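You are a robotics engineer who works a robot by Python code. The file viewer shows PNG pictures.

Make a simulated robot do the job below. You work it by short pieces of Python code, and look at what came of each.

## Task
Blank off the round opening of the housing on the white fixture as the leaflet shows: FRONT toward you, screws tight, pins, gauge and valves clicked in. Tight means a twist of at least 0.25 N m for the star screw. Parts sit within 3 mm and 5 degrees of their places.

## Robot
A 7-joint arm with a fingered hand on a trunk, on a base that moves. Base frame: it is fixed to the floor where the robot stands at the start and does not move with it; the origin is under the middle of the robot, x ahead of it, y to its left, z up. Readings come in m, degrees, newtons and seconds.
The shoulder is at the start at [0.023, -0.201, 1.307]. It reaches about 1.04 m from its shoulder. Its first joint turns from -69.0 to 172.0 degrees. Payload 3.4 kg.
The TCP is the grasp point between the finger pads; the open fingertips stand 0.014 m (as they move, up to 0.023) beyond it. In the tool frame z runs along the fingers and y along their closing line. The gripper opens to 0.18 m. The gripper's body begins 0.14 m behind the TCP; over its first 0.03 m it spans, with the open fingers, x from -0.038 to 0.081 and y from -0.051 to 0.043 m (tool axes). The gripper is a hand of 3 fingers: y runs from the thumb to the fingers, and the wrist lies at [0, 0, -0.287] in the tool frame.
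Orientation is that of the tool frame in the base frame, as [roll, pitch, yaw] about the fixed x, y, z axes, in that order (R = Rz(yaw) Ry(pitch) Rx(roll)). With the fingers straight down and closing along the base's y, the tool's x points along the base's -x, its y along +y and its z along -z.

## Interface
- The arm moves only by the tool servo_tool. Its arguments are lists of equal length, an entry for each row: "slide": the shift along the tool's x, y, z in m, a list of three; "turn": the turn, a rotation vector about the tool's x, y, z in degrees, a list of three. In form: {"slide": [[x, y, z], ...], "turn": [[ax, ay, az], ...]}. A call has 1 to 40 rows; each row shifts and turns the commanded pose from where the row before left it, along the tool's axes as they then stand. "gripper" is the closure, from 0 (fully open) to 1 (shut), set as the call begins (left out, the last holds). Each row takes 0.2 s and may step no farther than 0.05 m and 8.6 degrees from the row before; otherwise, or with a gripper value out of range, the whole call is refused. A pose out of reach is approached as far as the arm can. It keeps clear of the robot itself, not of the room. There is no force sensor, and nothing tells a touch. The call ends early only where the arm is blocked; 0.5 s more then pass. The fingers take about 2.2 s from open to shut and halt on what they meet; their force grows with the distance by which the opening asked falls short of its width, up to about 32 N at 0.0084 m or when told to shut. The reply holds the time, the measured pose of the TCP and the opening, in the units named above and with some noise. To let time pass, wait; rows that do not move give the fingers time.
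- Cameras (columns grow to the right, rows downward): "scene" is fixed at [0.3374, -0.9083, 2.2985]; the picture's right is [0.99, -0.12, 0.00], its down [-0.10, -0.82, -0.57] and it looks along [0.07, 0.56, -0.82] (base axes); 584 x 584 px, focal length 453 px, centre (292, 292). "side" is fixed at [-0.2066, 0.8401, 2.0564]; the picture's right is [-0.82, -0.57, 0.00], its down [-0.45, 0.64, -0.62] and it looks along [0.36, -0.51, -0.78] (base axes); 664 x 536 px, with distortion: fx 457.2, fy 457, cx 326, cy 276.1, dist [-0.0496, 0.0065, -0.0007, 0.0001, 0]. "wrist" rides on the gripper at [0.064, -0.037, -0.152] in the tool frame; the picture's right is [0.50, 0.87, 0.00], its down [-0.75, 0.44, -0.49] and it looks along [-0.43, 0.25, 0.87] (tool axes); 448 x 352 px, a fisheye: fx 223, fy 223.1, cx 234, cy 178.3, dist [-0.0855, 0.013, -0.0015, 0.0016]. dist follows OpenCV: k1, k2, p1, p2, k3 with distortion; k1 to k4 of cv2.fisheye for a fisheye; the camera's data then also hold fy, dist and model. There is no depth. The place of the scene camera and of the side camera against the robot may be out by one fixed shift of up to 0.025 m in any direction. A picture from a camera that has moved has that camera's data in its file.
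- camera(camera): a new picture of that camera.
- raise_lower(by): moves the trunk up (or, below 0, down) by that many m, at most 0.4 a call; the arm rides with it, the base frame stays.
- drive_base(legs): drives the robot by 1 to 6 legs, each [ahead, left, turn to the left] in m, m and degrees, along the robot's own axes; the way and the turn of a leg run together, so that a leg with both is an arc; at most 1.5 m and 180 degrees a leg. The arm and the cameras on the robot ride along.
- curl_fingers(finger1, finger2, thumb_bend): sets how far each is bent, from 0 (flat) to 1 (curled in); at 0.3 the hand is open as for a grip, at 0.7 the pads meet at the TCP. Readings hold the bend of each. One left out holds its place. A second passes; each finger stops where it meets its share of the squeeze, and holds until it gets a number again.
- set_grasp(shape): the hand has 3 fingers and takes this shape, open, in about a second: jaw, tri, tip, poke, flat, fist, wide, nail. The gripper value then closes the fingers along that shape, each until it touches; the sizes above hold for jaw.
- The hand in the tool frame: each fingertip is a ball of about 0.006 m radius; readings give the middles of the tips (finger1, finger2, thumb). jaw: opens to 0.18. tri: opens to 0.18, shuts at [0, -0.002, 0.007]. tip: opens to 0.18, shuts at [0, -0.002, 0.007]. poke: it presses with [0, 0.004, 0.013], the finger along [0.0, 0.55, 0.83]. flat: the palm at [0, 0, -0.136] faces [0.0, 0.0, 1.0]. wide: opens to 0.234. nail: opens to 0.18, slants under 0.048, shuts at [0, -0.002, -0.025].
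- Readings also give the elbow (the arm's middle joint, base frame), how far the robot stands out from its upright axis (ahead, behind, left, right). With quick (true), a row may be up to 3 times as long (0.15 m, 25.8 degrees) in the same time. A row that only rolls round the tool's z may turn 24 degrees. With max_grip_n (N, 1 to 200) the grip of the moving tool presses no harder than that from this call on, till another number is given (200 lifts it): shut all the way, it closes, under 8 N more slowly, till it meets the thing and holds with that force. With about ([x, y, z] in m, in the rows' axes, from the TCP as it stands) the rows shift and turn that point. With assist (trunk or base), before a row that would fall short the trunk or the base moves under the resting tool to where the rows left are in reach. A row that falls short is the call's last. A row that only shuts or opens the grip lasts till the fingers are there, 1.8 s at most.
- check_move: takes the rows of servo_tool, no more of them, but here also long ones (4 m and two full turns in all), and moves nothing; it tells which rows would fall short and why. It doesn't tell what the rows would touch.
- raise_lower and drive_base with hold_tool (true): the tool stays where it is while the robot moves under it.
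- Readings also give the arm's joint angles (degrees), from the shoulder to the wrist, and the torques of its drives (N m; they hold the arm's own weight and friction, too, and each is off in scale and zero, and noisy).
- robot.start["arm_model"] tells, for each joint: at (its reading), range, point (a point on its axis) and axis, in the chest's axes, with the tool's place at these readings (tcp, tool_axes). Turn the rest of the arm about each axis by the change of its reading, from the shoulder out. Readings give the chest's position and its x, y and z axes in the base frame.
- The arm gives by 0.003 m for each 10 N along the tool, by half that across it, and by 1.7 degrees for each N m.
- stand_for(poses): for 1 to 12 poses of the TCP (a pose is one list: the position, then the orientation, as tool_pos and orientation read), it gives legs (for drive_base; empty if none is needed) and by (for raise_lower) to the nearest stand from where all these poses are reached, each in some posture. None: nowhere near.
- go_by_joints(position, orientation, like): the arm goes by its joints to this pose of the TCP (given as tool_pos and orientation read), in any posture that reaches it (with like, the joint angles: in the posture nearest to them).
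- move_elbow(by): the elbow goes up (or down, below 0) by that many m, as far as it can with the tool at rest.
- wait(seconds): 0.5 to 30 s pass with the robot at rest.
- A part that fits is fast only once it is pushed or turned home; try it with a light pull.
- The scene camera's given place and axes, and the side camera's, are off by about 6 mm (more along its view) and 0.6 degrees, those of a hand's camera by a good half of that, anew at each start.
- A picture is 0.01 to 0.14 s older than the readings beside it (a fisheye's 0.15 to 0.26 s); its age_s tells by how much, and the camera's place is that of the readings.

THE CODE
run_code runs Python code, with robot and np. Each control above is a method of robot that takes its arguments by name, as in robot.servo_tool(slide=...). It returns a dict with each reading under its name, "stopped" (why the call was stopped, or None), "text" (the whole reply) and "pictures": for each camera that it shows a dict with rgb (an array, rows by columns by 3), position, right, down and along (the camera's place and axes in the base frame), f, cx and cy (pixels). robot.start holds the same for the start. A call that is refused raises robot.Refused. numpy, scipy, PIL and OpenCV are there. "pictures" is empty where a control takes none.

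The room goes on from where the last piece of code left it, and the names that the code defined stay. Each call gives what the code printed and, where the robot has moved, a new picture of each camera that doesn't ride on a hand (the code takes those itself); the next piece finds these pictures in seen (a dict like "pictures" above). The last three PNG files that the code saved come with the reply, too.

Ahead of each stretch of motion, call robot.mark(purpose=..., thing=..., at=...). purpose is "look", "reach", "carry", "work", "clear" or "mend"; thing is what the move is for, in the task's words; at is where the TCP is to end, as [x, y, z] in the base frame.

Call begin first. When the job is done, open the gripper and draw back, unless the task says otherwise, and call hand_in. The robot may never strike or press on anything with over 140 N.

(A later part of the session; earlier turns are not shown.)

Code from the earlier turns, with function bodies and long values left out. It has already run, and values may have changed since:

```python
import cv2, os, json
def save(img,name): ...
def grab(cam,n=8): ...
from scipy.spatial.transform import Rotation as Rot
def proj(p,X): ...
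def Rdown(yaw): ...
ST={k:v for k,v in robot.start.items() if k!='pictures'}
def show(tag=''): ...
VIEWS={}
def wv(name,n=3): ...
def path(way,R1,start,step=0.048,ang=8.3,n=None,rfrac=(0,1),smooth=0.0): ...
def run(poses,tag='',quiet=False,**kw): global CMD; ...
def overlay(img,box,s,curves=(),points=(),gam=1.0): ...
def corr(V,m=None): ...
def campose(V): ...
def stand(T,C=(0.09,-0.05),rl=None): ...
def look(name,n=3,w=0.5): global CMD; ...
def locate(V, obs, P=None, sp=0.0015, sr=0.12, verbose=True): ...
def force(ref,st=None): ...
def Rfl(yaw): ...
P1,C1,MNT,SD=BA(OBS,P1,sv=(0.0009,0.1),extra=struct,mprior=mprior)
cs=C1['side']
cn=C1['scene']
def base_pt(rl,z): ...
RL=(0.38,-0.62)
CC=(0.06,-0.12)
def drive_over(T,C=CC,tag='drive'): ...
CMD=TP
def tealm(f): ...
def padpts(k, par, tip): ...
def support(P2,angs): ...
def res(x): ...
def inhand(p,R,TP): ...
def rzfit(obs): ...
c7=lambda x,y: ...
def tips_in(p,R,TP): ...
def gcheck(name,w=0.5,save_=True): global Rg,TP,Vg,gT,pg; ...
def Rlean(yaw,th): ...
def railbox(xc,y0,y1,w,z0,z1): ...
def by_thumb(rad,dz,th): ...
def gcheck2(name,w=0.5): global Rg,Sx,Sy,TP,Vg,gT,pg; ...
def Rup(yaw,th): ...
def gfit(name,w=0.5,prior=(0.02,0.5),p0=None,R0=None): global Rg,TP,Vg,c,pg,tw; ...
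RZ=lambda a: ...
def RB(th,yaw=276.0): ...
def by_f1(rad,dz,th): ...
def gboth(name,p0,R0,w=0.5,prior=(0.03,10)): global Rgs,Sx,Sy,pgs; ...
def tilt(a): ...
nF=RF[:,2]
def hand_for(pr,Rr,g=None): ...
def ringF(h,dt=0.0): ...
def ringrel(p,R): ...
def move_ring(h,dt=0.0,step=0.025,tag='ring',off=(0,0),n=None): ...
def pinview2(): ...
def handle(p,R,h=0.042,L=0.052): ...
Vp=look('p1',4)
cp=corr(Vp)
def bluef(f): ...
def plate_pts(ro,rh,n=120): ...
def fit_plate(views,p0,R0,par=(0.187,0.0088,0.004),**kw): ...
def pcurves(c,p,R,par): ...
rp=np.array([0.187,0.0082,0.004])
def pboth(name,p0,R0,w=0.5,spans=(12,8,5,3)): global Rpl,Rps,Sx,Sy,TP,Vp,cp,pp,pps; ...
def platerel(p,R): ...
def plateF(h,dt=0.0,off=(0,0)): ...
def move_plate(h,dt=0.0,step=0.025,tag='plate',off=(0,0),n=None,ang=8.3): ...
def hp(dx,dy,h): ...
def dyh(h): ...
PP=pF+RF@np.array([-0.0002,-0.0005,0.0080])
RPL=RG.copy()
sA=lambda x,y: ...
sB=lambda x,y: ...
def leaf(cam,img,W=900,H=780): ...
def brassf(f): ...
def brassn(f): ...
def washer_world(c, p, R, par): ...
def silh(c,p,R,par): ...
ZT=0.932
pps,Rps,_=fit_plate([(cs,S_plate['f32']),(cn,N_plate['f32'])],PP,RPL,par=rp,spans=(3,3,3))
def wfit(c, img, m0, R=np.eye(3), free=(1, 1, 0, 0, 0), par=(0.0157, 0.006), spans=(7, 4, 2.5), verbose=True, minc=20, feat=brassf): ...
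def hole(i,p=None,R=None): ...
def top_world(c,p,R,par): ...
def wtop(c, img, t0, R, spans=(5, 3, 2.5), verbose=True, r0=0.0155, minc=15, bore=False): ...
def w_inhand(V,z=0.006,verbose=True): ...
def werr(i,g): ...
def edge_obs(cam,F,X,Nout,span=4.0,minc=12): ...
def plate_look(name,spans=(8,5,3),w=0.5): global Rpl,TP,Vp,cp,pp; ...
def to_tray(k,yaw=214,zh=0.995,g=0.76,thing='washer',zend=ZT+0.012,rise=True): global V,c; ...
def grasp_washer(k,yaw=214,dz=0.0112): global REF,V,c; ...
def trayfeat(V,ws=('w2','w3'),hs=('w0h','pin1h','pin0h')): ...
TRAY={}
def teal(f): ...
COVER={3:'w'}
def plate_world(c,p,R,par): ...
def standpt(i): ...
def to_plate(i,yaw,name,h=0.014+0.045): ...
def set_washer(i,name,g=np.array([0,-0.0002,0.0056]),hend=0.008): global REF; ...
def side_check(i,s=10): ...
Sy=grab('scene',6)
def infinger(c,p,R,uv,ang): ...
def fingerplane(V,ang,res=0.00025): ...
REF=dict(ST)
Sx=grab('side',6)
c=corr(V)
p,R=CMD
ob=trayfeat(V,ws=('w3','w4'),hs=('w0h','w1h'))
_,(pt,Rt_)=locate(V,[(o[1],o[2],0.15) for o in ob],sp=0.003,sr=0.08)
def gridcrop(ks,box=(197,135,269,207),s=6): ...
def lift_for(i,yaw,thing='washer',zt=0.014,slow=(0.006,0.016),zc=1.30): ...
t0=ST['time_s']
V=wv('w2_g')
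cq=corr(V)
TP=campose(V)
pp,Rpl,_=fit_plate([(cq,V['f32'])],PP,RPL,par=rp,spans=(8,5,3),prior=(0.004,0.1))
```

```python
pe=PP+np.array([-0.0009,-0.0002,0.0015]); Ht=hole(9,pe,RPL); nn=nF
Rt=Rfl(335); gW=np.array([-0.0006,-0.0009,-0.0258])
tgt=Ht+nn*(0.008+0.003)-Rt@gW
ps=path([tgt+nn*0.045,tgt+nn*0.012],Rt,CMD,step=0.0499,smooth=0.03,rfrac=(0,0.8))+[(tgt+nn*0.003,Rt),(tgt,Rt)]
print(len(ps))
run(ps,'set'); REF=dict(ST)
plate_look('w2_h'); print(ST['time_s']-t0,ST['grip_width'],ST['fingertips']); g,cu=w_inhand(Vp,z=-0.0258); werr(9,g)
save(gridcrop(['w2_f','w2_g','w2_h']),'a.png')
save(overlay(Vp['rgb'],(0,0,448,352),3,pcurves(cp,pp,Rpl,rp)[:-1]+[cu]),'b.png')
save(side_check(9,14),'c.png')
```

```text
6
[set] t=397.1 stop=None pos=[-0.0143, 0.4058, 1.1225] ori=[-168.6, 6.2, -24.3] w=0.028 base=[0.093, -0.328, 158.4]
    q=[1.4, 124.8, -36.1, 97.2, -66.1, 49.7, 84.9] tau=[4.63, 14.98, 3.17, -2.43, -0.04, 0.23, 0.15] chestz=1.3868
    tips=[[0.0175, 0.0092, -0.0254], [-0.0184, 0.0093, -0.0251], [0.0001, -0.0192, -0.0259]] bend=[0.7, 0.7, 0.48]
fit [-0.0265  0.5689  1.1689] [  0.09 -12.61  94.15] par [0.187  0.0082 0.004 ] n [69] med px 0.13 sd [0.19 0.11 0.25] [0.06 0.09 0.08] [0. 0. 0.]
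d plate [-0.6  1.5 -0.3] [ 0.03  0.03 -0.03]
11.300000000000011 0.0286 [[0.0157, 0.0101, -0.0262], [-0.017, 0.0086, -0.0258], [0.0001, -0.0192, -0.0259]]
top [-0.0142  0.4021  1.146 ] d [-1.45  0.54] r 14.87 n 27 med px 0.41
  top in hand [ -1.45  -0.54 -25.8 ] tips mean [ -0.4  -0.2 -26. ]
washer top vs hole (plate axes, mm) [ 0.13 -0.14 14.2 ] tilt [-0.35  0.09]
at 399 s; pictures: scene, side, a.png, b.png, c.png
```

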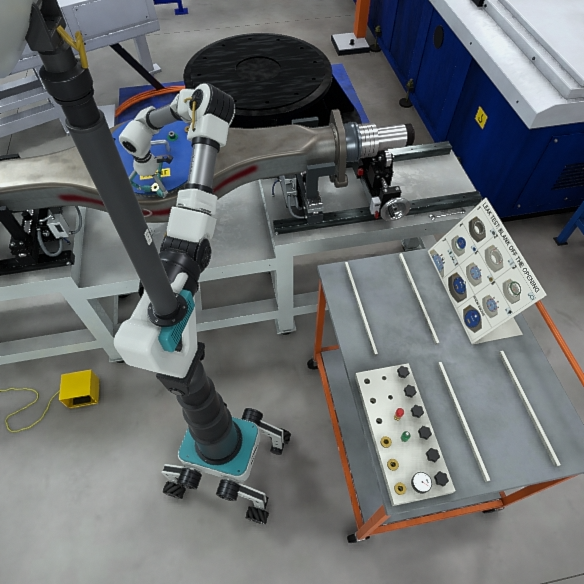

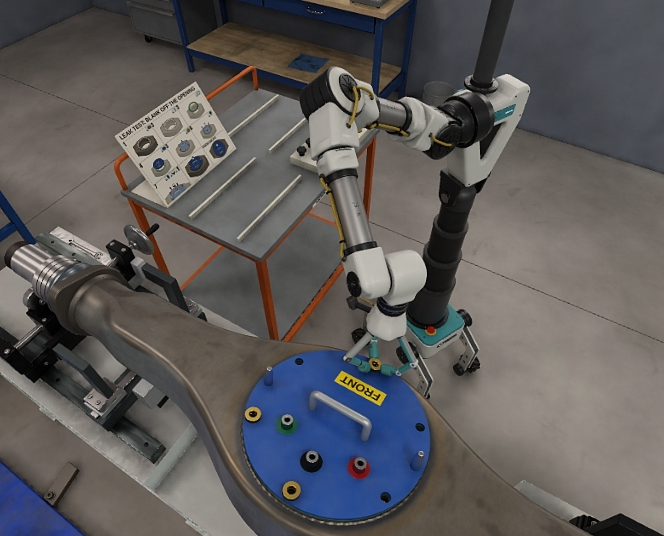

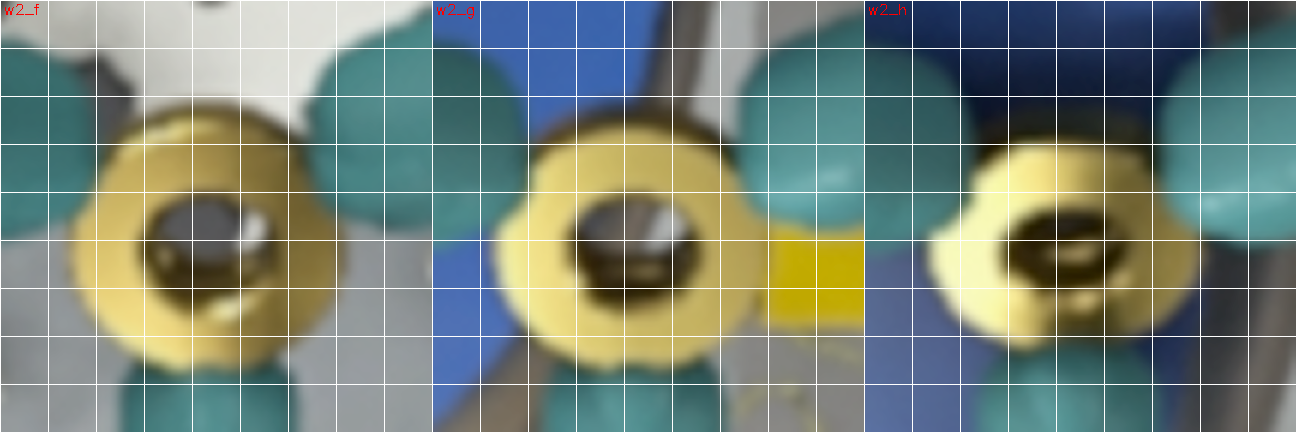

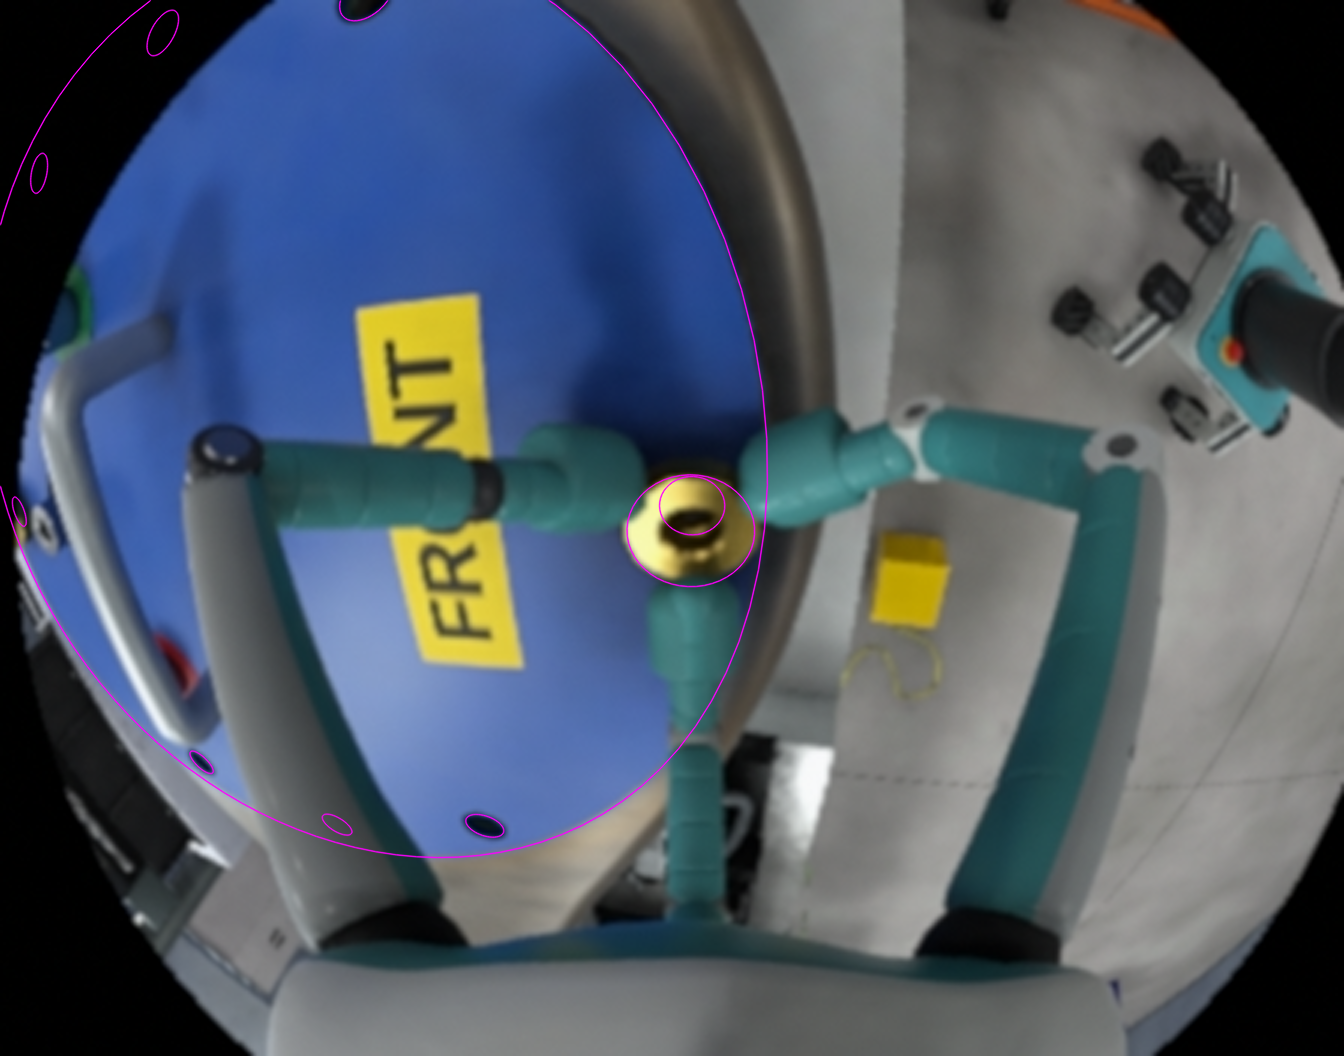

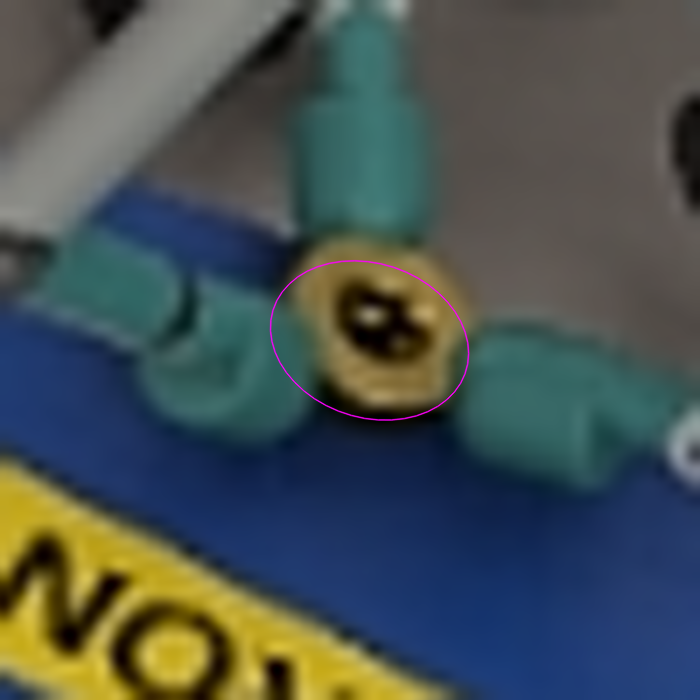

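```python
p,R=CMD
run([(p-nF*d,R) for d in (0.003,0.0052)],'seat',quiet=True); print((RPL.T@force(REF)[:3]).round(1),ST['grip_width'],ST['fingertips'])
plate_look('w2_i'); g,cu=w_inhand(Vp,z=-0.0258); werr(9,g); print((RPL.T@force(REF)[:3]).round(1))
t,cu=wtop(cp,Vp['f32'],hole(9,pp,Rpl)+Rpl[:,2]*0.008,Rpl)
save(gridcrop(['w2_g','w2_h','w2_i']),'a.png')
save(side_check(9,14),'c.png')
```

```text
[ 2.6 -1.3  6.5] 0.0259 [[0.016, 0.0076, -0.0267], [-0.0182, 0.0104, -0.0262], [-0.0007, -0.0157, -0.0265]]
fit [-0.0276  0.5679  1.1713] [  0.11 -12.64  94.18] par [0.187  0.0082 0.004 ] n [70] med px 0.14 sd [0.18 0.12 0.24] [0.06 0.09 0.08] [0. 0. 0.]
d plate [-1.8  0.5  2.1] [ 0.06 -0.    0.  ]
top [-0.0125  0.4008  1.1468] d [0.04 0.13] r 15.61 n 22 med px 0.14
  top in hand [  0.04  -0.13 -25.8 ] tips mean [ -1.    0.8 -26.5]
washer top vs hole (plate axes, mm) [-0.74 -2.9  12.83] tilt [-0.5   0.05]
[ 2.  -1.   7.2]
top [-0.0153  0.4018  1.1421] d [-0.65 -0.21] r 16.18 n 20 med px 0.16
at 406 s; pictures: scene, side, a.png, c.png
```

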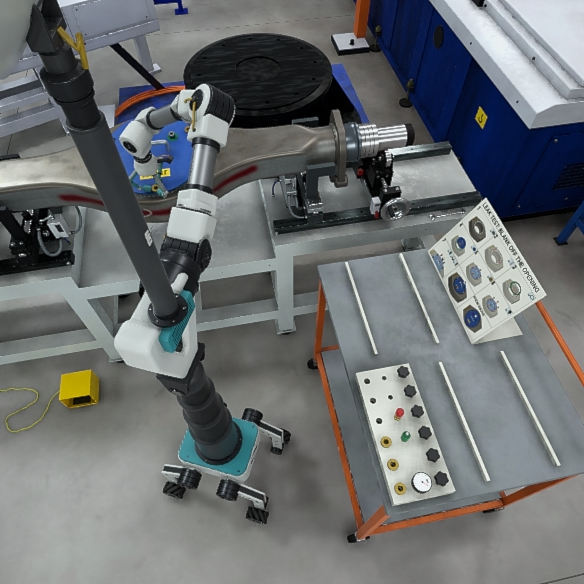

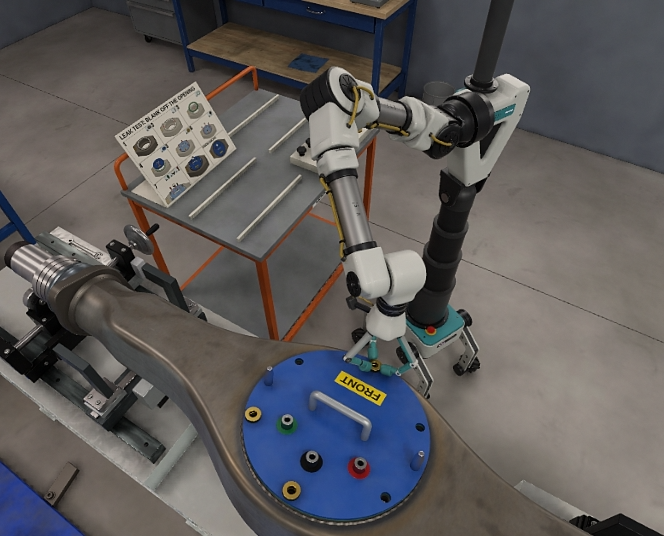

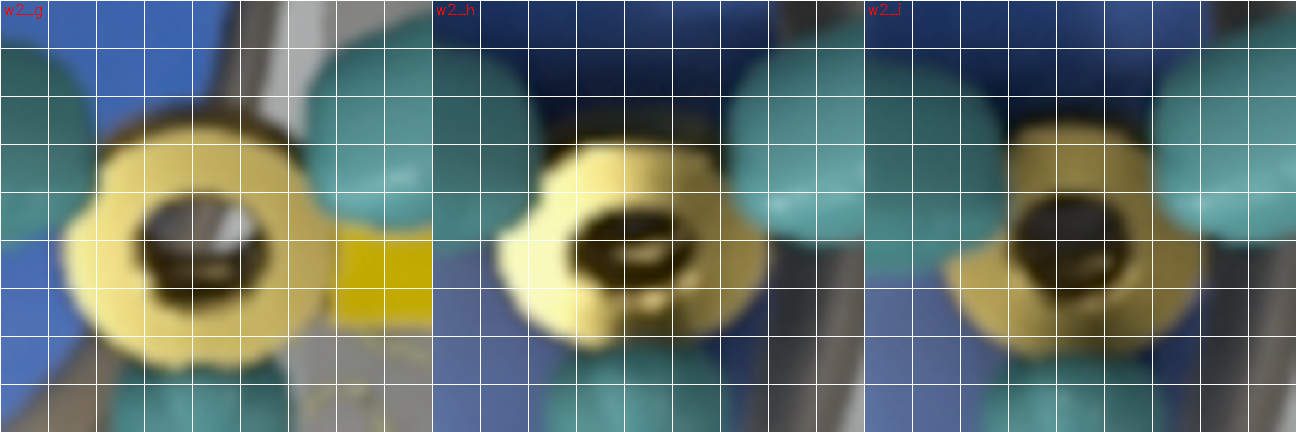

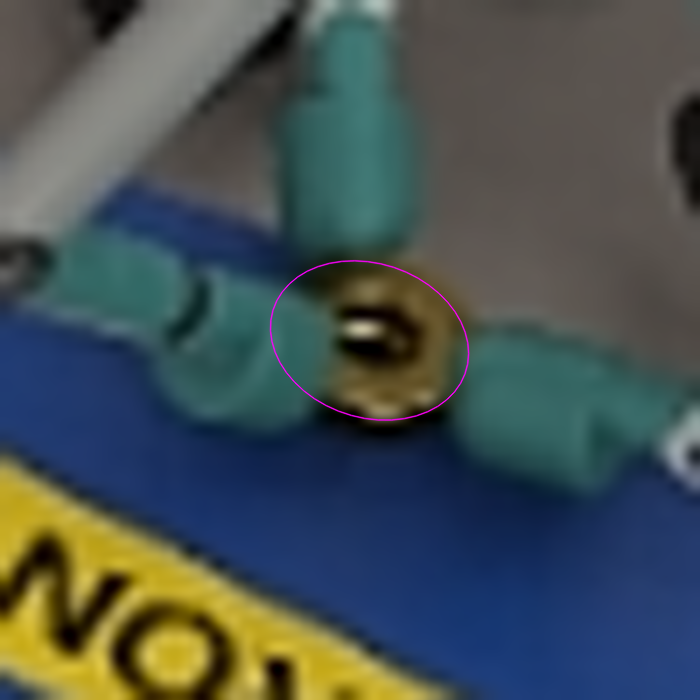

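```python
p,R=CMD
robot.mark(purpose='clear',thing='washer',at=list(base_pt(RL,1.255)))
run([(p+nF*d,R) for d in (0.003,0.005,0.012,0.03,0.055)],'off',gripper=0.765,quiet=True)
COVER[9]='w'
plate_look('w2_j')
t,cu=wtop(cp,Vp['f32'],hole(9,pp,Rpl)+Rpl[:,2]*0.008,Rpl)
save(overlay(Vp['rgb'],(170,80,300,210),7,pcurves(cp,pp,Rpl,rp)[:-1]+[cu]),'b.png')
save(np.hstack([side_check(9),side_check(1)]),'a.png')
```

```text
fit [-0.0272  0.5673  1.1707] [ -0.01 -12.61  94.03] par [0.187  0.0082 0.004 ] n [99] med px 0.17 sd [0.15 0.1  0.19] [0.06 0.07 0.06] [0. 0. 0.]
d plate [-1.3 -0.1  1.5] [-0.1   0.02 -0.15]
top [-0.0145  0.4014  1.1417] d [-0.35 -1.06] r 16.25 n 48 med px 0.19
at 409 s; pictures: scene, side, b.png, a.png
```

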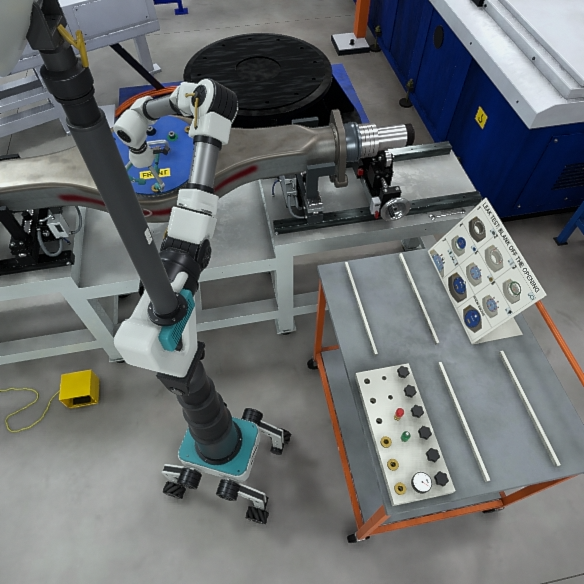

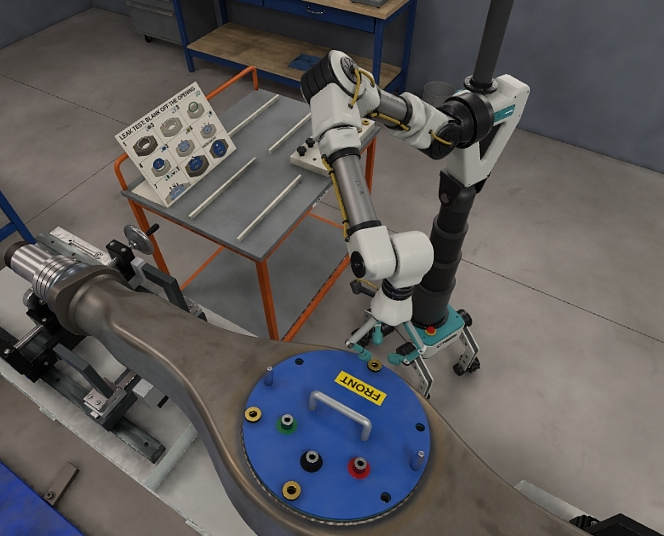

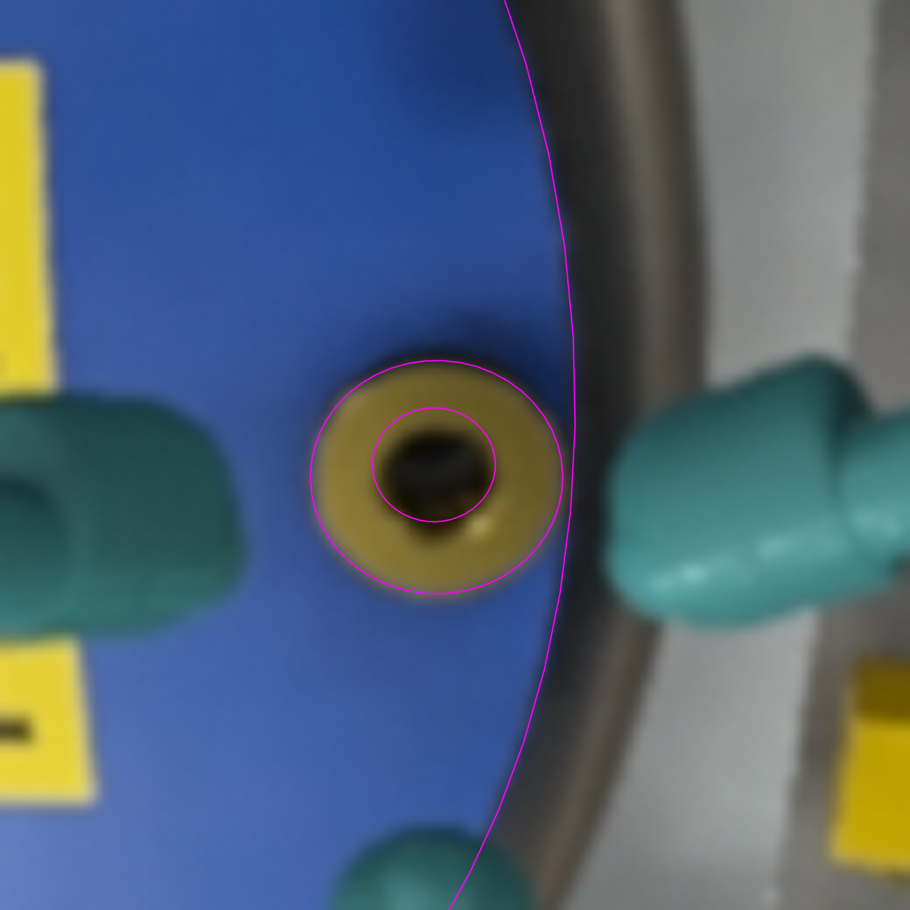

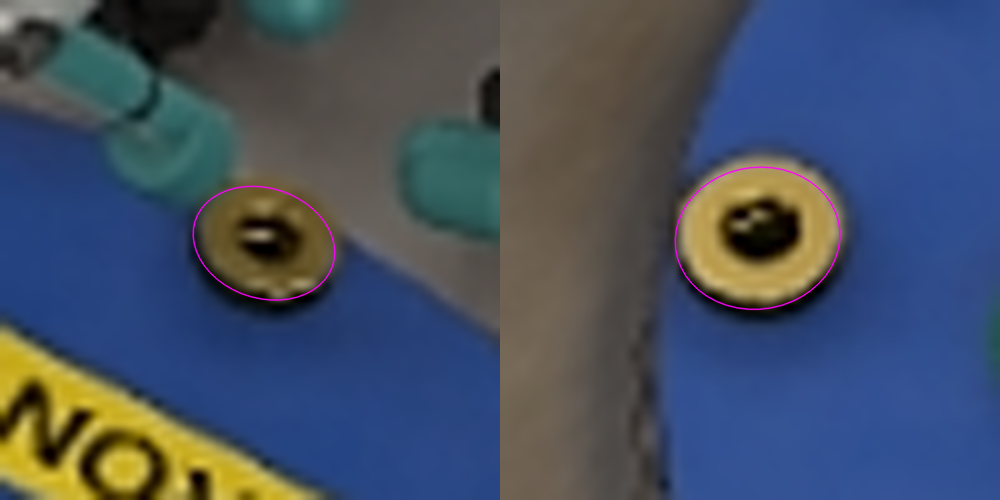

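```python
ZN=0.9123
def to_tray(k,yaw,zh=0.975,g=0.778,thing='washer',zend=ZN,zc=1.255,zmid=1.06):
    global V,c
    T=P1[k]; robot.mark(purpose='reach',thing=thing,at=[T[0],T[1],zend])
    h=stand(T,C=CC,rl=RL)[2]; dh=(h-ST['robot x, y, heading'][2]+180)%360-180
    ps=path([base_pt(RL,zc)],Rdown(yaw-dh),CMD)
    run(ps,'up',quiet=True)
    drive_over(T)
    ps=path([[T[0],T[1],zmid],[T[0],T[1],zh]],Rdown(yaw),CMD,smooth=0.05,rfrac=(0,0.7))
    run(ps,'down',quiet=True,gripper=g,max_grip_n=200)
    V=look(k+'_a'); c=corr(V)
def tray_locate(V,gone):
    ws=[f'w{i}' for i in range(6) if i>=gone]; hs=[f'w{i}h' for i in range(gone)]+['pin0h','pin1h']
    c=corr(V); inimg=lambda k:(lambda u:12<u[0]<436 and 14<u[1]<300 and np.hypot(u[0]-234,u[1]-178)<205)(proj(c,TRAY[k][None])[0])
    ob=trayfeat(V,ws=[k for k in ws if inimg(k)],hs=[k for k in hs if inimg(k)]); print([o[0] for o in ob])
    return locate(V,[(o[1],o[2],0.15) for o in ob],sp=0.002,sr=0.08)
def grasp_washer(k,yaw):
    global REF,V,c
    t,cu=wtop(c,V['f32'],np.r_[P1[k][:2],ZT+0.0075],np.eye(3),spans=(7,4,2.5))
    _,(pt,_r)=tray_locate(V,int(k[1])); dzv=CMD[0][2]-pt[2]
    t,cu=wtop(c,V['f32'],np.r_[t[:2],ZT+0.0075+dzv],np.eye(3),verbose=False)
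    R=Rdown(yaw); tgt=np.r_[t[:2],ZN+dzv]-R@np.array([0.0008,-0.0003,0])
    ps=path([tgt+[0,0,0.03],tgt+[0,0,0.007]],R,CMD,step=0.025)+[(tgt+[0,0,0.0025],R),(tgt,R)]
    REF=dict(ST); run(ps,'round washer',quiet=True); print('z',ST['tool_pos'],'F',force(REF)[:3])
    run([CMD]*4,'close',quiet=True,gripper=1.0,max_grip_n=5); print(ST['grip_width'],ST['fingertips'],force(REF)[:3])
    V=wv(k+'_c'); _,(pt,_r)=tray_locate(V,int(k[1])); w_inhand(V,z=pt[2]-ZT-0.0075)
to_tray('w3',232)
save(overlay(V['rgb'],(0,0,448,352),3),'b.png')
```

```text
[drive] t=416.2 stop=None pos=[0.6582, -0.5475, 1.2569] ori=[180.0, 0.2, -128.3] w=0.0425 base=[0.0712, -0.1192, 22.6]
    q=[4.7, 124.1, -23.4, 82.6, -53.6, 79.4, 41.4] tau=[6.71, 18.57, 6.36, -3.84, 0.43, 0.09, 0.24] chestz=1.3876
    tips=[[0.0234, 0.0125, -0.0253], [-0.0239, 0.0136, -0.0249], [-0.0001, -0.0279, -0.0254]] bend=[0.66, 0.65, 0.48]
at 419 s; pictures: scene, side, b.png
```

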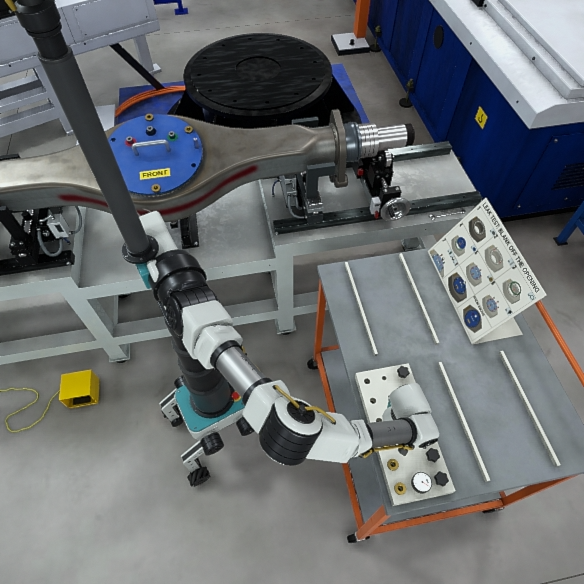

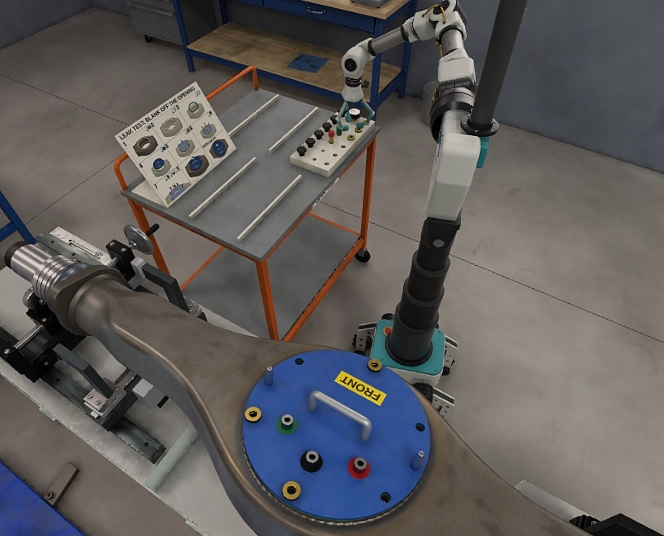

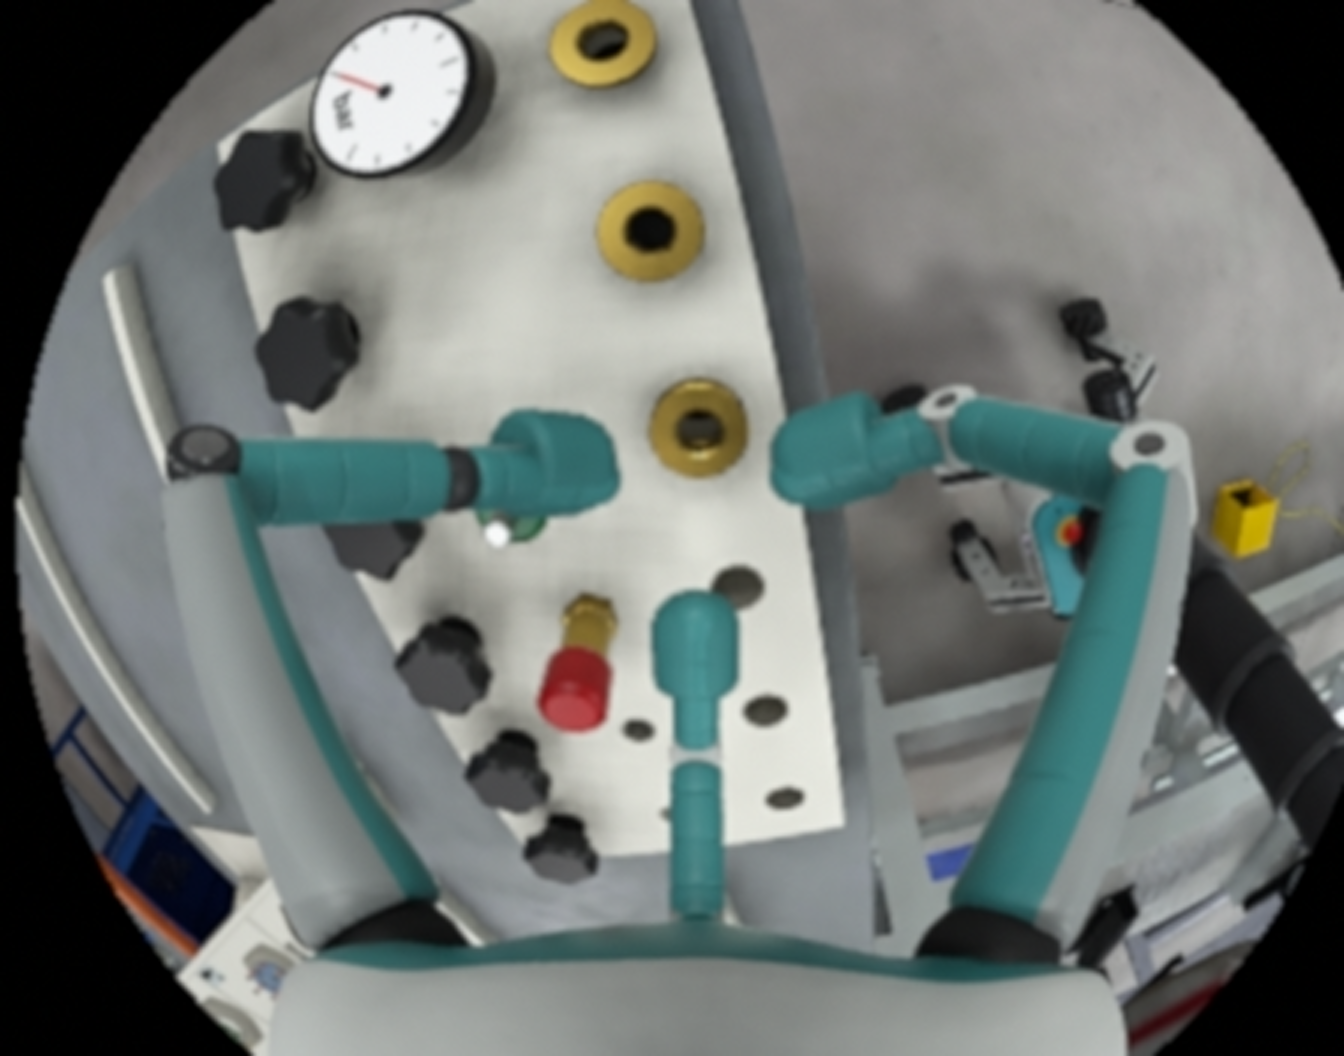

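```python
grasp_washer('w3',232)
save(gridcrop(['w2_d','w3_c']),'a.png')
```

```text
top [ 0.6591 -0.5484  0.9395] d [0.29 0.37] r 15.83 n 48 med px 0.29
['w3', 'w4', 'w0h', 'w1h', 'pin1h']
locate: d [-0.18 -0.48  0.04] [-0.06 -0.    0.02] sd [0.1  0.17 0.35] err [0.3  0.14 0.1  0.05 0.01] -> tool [ 0.6597 -0.5479  0.9764] [-179.94    0.15 -128.27]
z [0.6599, -0.5487, 0.9138] F [-1.12 -1.05 10.36]
0.0296 [[0.0184, 0.0095, -0.025], [-0.0178, 0.0102, -0.0253], [0.0003, -0.0194, -0.0257]] [ 1.03 -1.19  7.84]
['w3', 'w4', 'w1h', 'pin1h']
locate: d [1.11 0.45 1.43] [-0.06 -0.   -0.01] sd [0.1  0.12 0.24] err [1.12 0.17 0.07 0.13] -> tool [ 0.6603 -0.5487  0.9137] [-179.73   -0.29 -127.79]
top [ 0.6586 -0.5493  0.9381] d [ 0.65 -0.3 ] r 16.25 n 31 med px 0.19
  top in hand [  0.65   0.3  -25.78] tips mean [  0.3   0.1 -25.3]
at 422 s; pictures: scene, side, a.png
```

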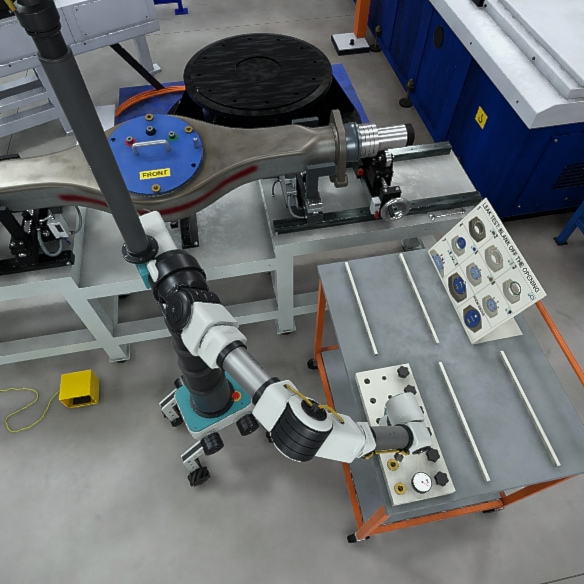

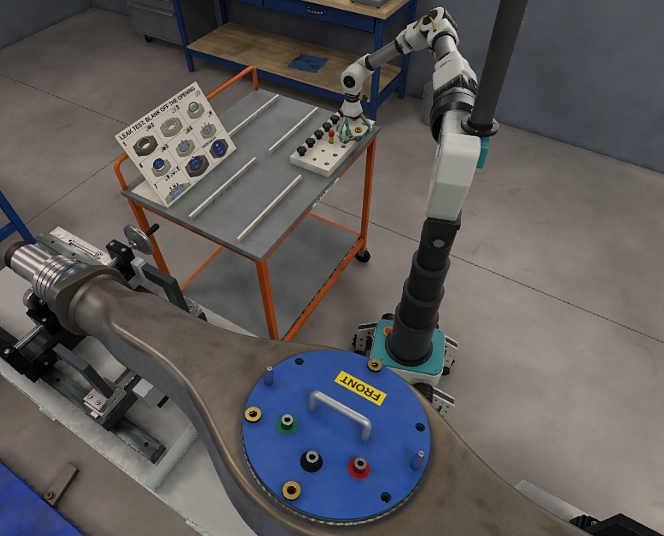

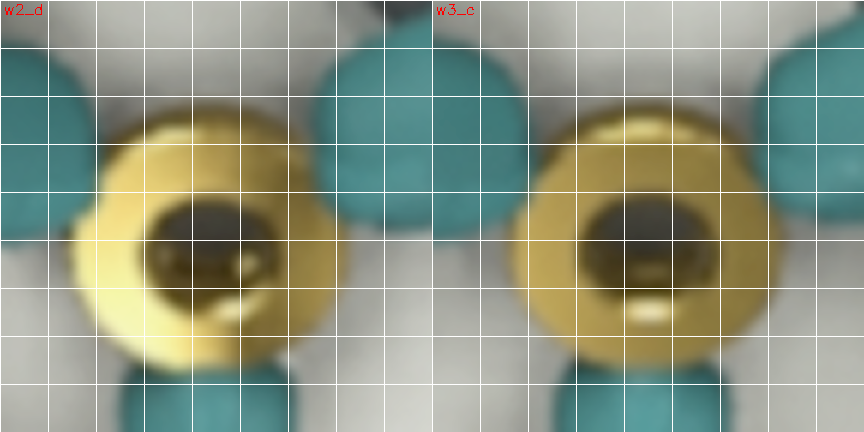

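```python
def carry_washer(k,i,yaw):
    global t0,REF
    t0=ST['time_s']
    lift_for(i,yaw,zt=-0.018,zc=1.245,slow=(0.007,0.018))
    drive_over(standpt(i))
    global Vp,cp,TP,pp,Rpl
    Vp=look(k+'_d',n=1); cp=corr(Vp); TP=campose(Vp)
    pp,Rpl,_=fit_plate([(cp,Vp['f32'])],PP,RPL,par=rp,spans=(7,4,3),prior=(0.004,0.1))
    d=pp-PP; print('d plate',(d*1000).round(1),'t',ST['time_s']-t0,ST['grip_width'])
    if np.linalg.norm(d)>0.006 or ST['grip_width']<0.026: print('CHECK'); return False
    g=np.r_[np.mean(ST['fingertips'],0)[:2]*0.5,-0.0258]
    Ht=hole(i,pp,Rpl); nn=Rpl[:,2]; Rt=Rot.align_vectors([-nn],[Rfl(yaw)[:,2]])[0].as_matrix()@Rfl(yaw)
    tgt=Ht+nn*(0.008+0.0005)-Rt@g
    ps=path([tgt+nn*0.05,tgt+nn*0.013],Rt,CMD,step=0.0499,smooth=0.03,rfrac=(0,0.75))+[(tgt+nn*0.004,Rt),(tgt,Rt)]
    run(ps,'set',quiet=True); print('t',ST['time_s']-t0,ST['grip_width'],ST['fingertips'],'dz meas-cmd',(np.array(ST['tool_pos'])-tgt)@nn)
    plate_look(k+'_e'); g2,cu=w_inhand(Vp,z=-0.0258); werr(i,g2)
    f=wtop(cp,Vp['f32'],hole(i,pp,Rpl)+Rpl[:,2]*0.008,Rpl)
    save(gridcrop([k+'_c',k+'_d',k+'_e']),'a.png'); save(side_check(i,14),'c.png')
    return True
carry_washer('w3',11,300)
```

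```text
[drive] t=430.2 stop=None pos=[0.1316, 0.4736, 1.2438] ori=[-179.7, -0.2, -60.4] w=0.0285 base=[0.0478, -0.2476, 141.1]
    q=[1.3, 128.0, -27.1, 83.8, -48.2, 74.2, 89.6] tau=[7.72, 17.44, 5.6, -5.06, 0.5, 0.03, 0.16] chestz=1.3858
    tips=[[0.0184, 0.0095, -0.025], [-0.0187, 0.0102, -0.0253], [0.0003, -0.0194, -0.0257]] bend=[0.7, 0.7, 0.48]
fit [-0.0259  0.5671  1.1701] [  0.04 -12.36  94.18] par [0.187  0.0082 0.004 ] n [156] med px 0.27 sd [0.14 0.16 0.22] [0.1  0.07 0.06] [0. 0. 0.]
d plate [-0.1 -0.2  0.9] t 8.800000000000011 0.0285
t 10.100000000000023 0.0271 [[0.0173, 0.0087, -0.0256], [-0.0163, 0.0089, -0.0261], [-0.0003, -0.0176, -0.0277]] dz meas-cmd 0.005460358844882824
fit [-0.027   0.5725  1.1606] [ -2.61 -12.32  94.86] par [0.187  0.0082 0.004 ] n [39] med px 0.71 sd [0.21 0.53 0.48] [0.13 0.17 0.17] [0. 0. 0.]
d plate [-1.2  5.1 -8.6] [-2.52  0.3   0.67]
top [0.1285 0.4926 1.1659] d [2.5 2.6] r 15.61 n 25 med px 0.18
  top in hand [  2.5  -2.6 -25.8] tips mean [ -0.1   0.5 -26.5]
washer top vs hole (plate axes, mm) [-5.35 -3.45 18.21] tilt [-0.27 -2.18]
top [0.1238 0.4975 1.1564] d [-2.24  1.31] r 17.03 n 26 med px 0.26
at 434 s; pictures: scene, side, a.png, c.png
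```

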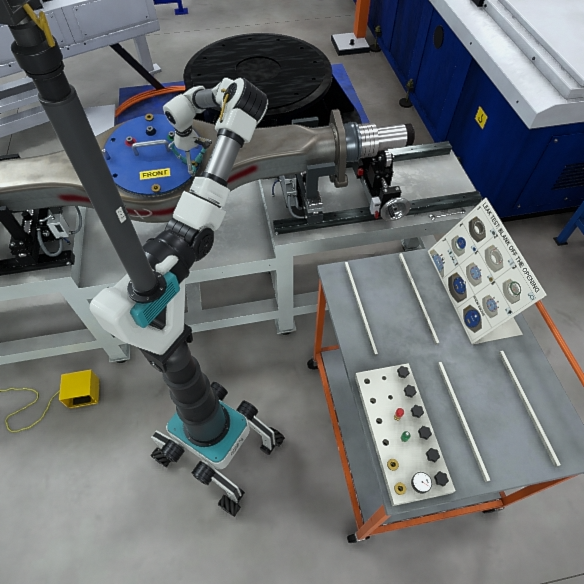

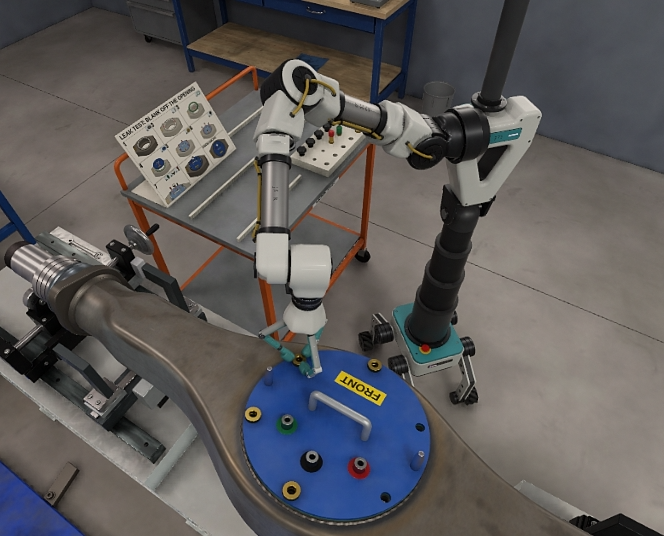

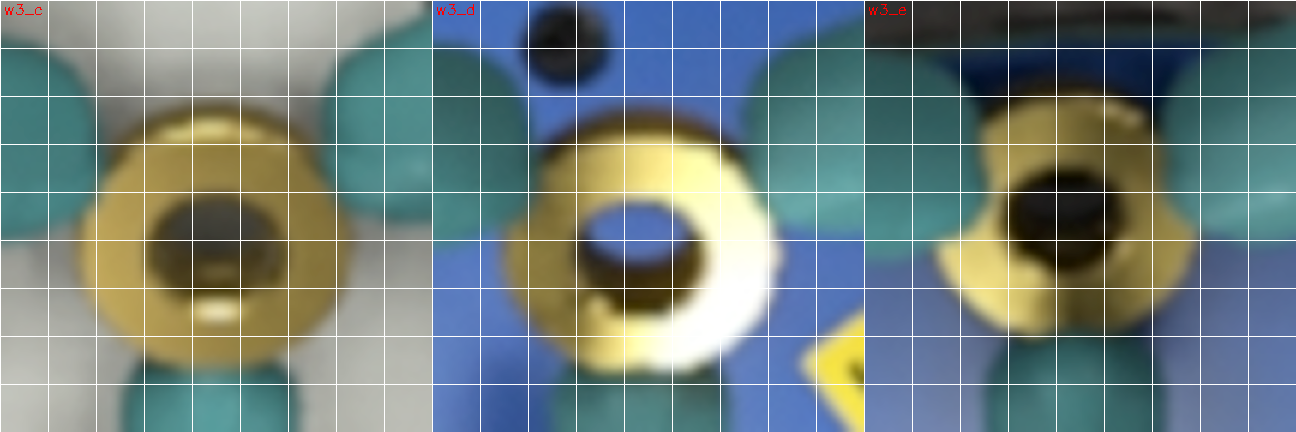

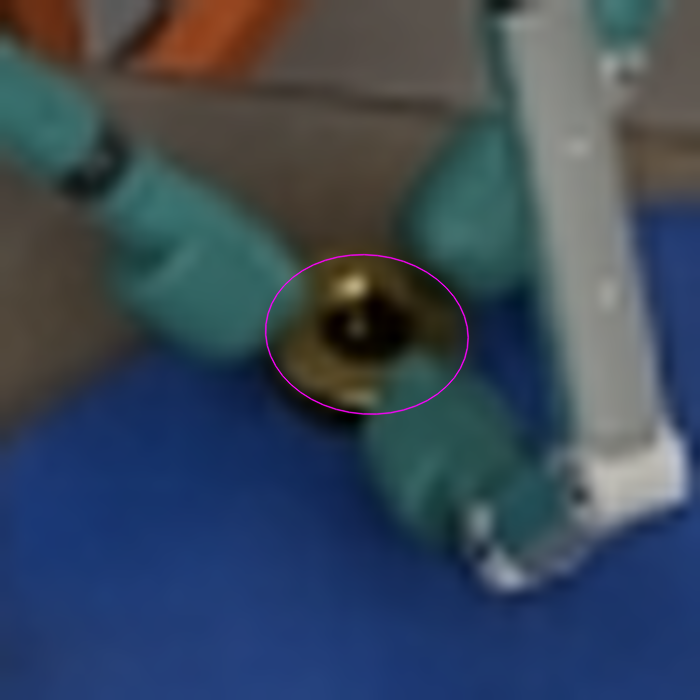

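```python
p,R=CMD
robot.mark(purpose='clear',thing='washer',at=list(base_pt(RL,1.255)))
run([(p+nF*d,R) for d in (0.004,0.007,0.015,0.033,0.058)],'off',gripper=0.778,quiet=True)
COVER[11]='w'
plate_look('w3_f')
t,cu=wtop(cp,Vp['f32'],hole(11,pp,Rpl)+Rpl[:,2]*0.008,Rpl)
save(overlay(Vp['rgb'],(0,0,448,352),3,pcurves(cp,pp,Rpl,rp)[:-1]+[cu]),'b.png')
save(np.hstack([side_check(11),side_check(9)]),'a.png')
Sx=grab('side',3); Sy=grab('scene',3); pps,Rps,_=fit_plate([(cs,Sx['f32']),(cn,Sy['f32'])],PP,RPL,par=rp,spans=(3,3,3)); platerel(pps,Rps)
```

```text
fit [-0.0262  0.5669  1.1727] [  0.01 -12.47  94.22] par [0.187  0.0082 0.004 ] n [125] med px 0.29 sd [0.13 0.17 0.19] [0.08 0.06 0.06] [0. 0. 0.]
d plate [-0.4 -0.5  3.5] [-0.03  0.17  0.04]
top [0.1265 0.4934 1.1622] d [-0.65 -1.17] r 16.28 n 48 med px 0.2
fit [-0.0257  0.5663  1.1704] [ -0.31 -12.59  93.98] par [0.187  0.0082 0.004 ] n [169, 145] med px 0.24 sd [0.1  0.1  0.21] [0.08 0.1  0.06] [0. 0. 0.]
Traceback (most recent call last):
  File "code199", line 9, in <module>
    Sx=grab('side',3); Sy=grab('scene',3); pps,Rps,_=fit_plate([(cs,Sx['f32']),(cn,Sy['f32'])],PP,RPL,par=rp,spans=(3,3,3)); platerel(pps,Rps)
                                                                                                                             ~~~~~~~~^^^^^^^^^
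  File "code145", line 12, in platerel
    def platerel(p,R): print('plate in flange frame',((p-pF)@RF*1000).round(1),Rot.from_matrix(RF.T@R@rz(-90)).as_euler('xyz',degrees=True).round(2),'holes',[((p+R@GH[i]-fl(j))@RF*1000).round(1) for i,j in ((6,0),(2,6))])
                                                                                                                                                                          ~~^^^
  File "code33", line 2, in fl
    def fl(i): return pF+RF@FL[i]
                            ~~^^^
IndexError: index 6 is out of bounds for axis 0 with size 3
at 437 s; pictures: scene, side, b.png, a.png
```

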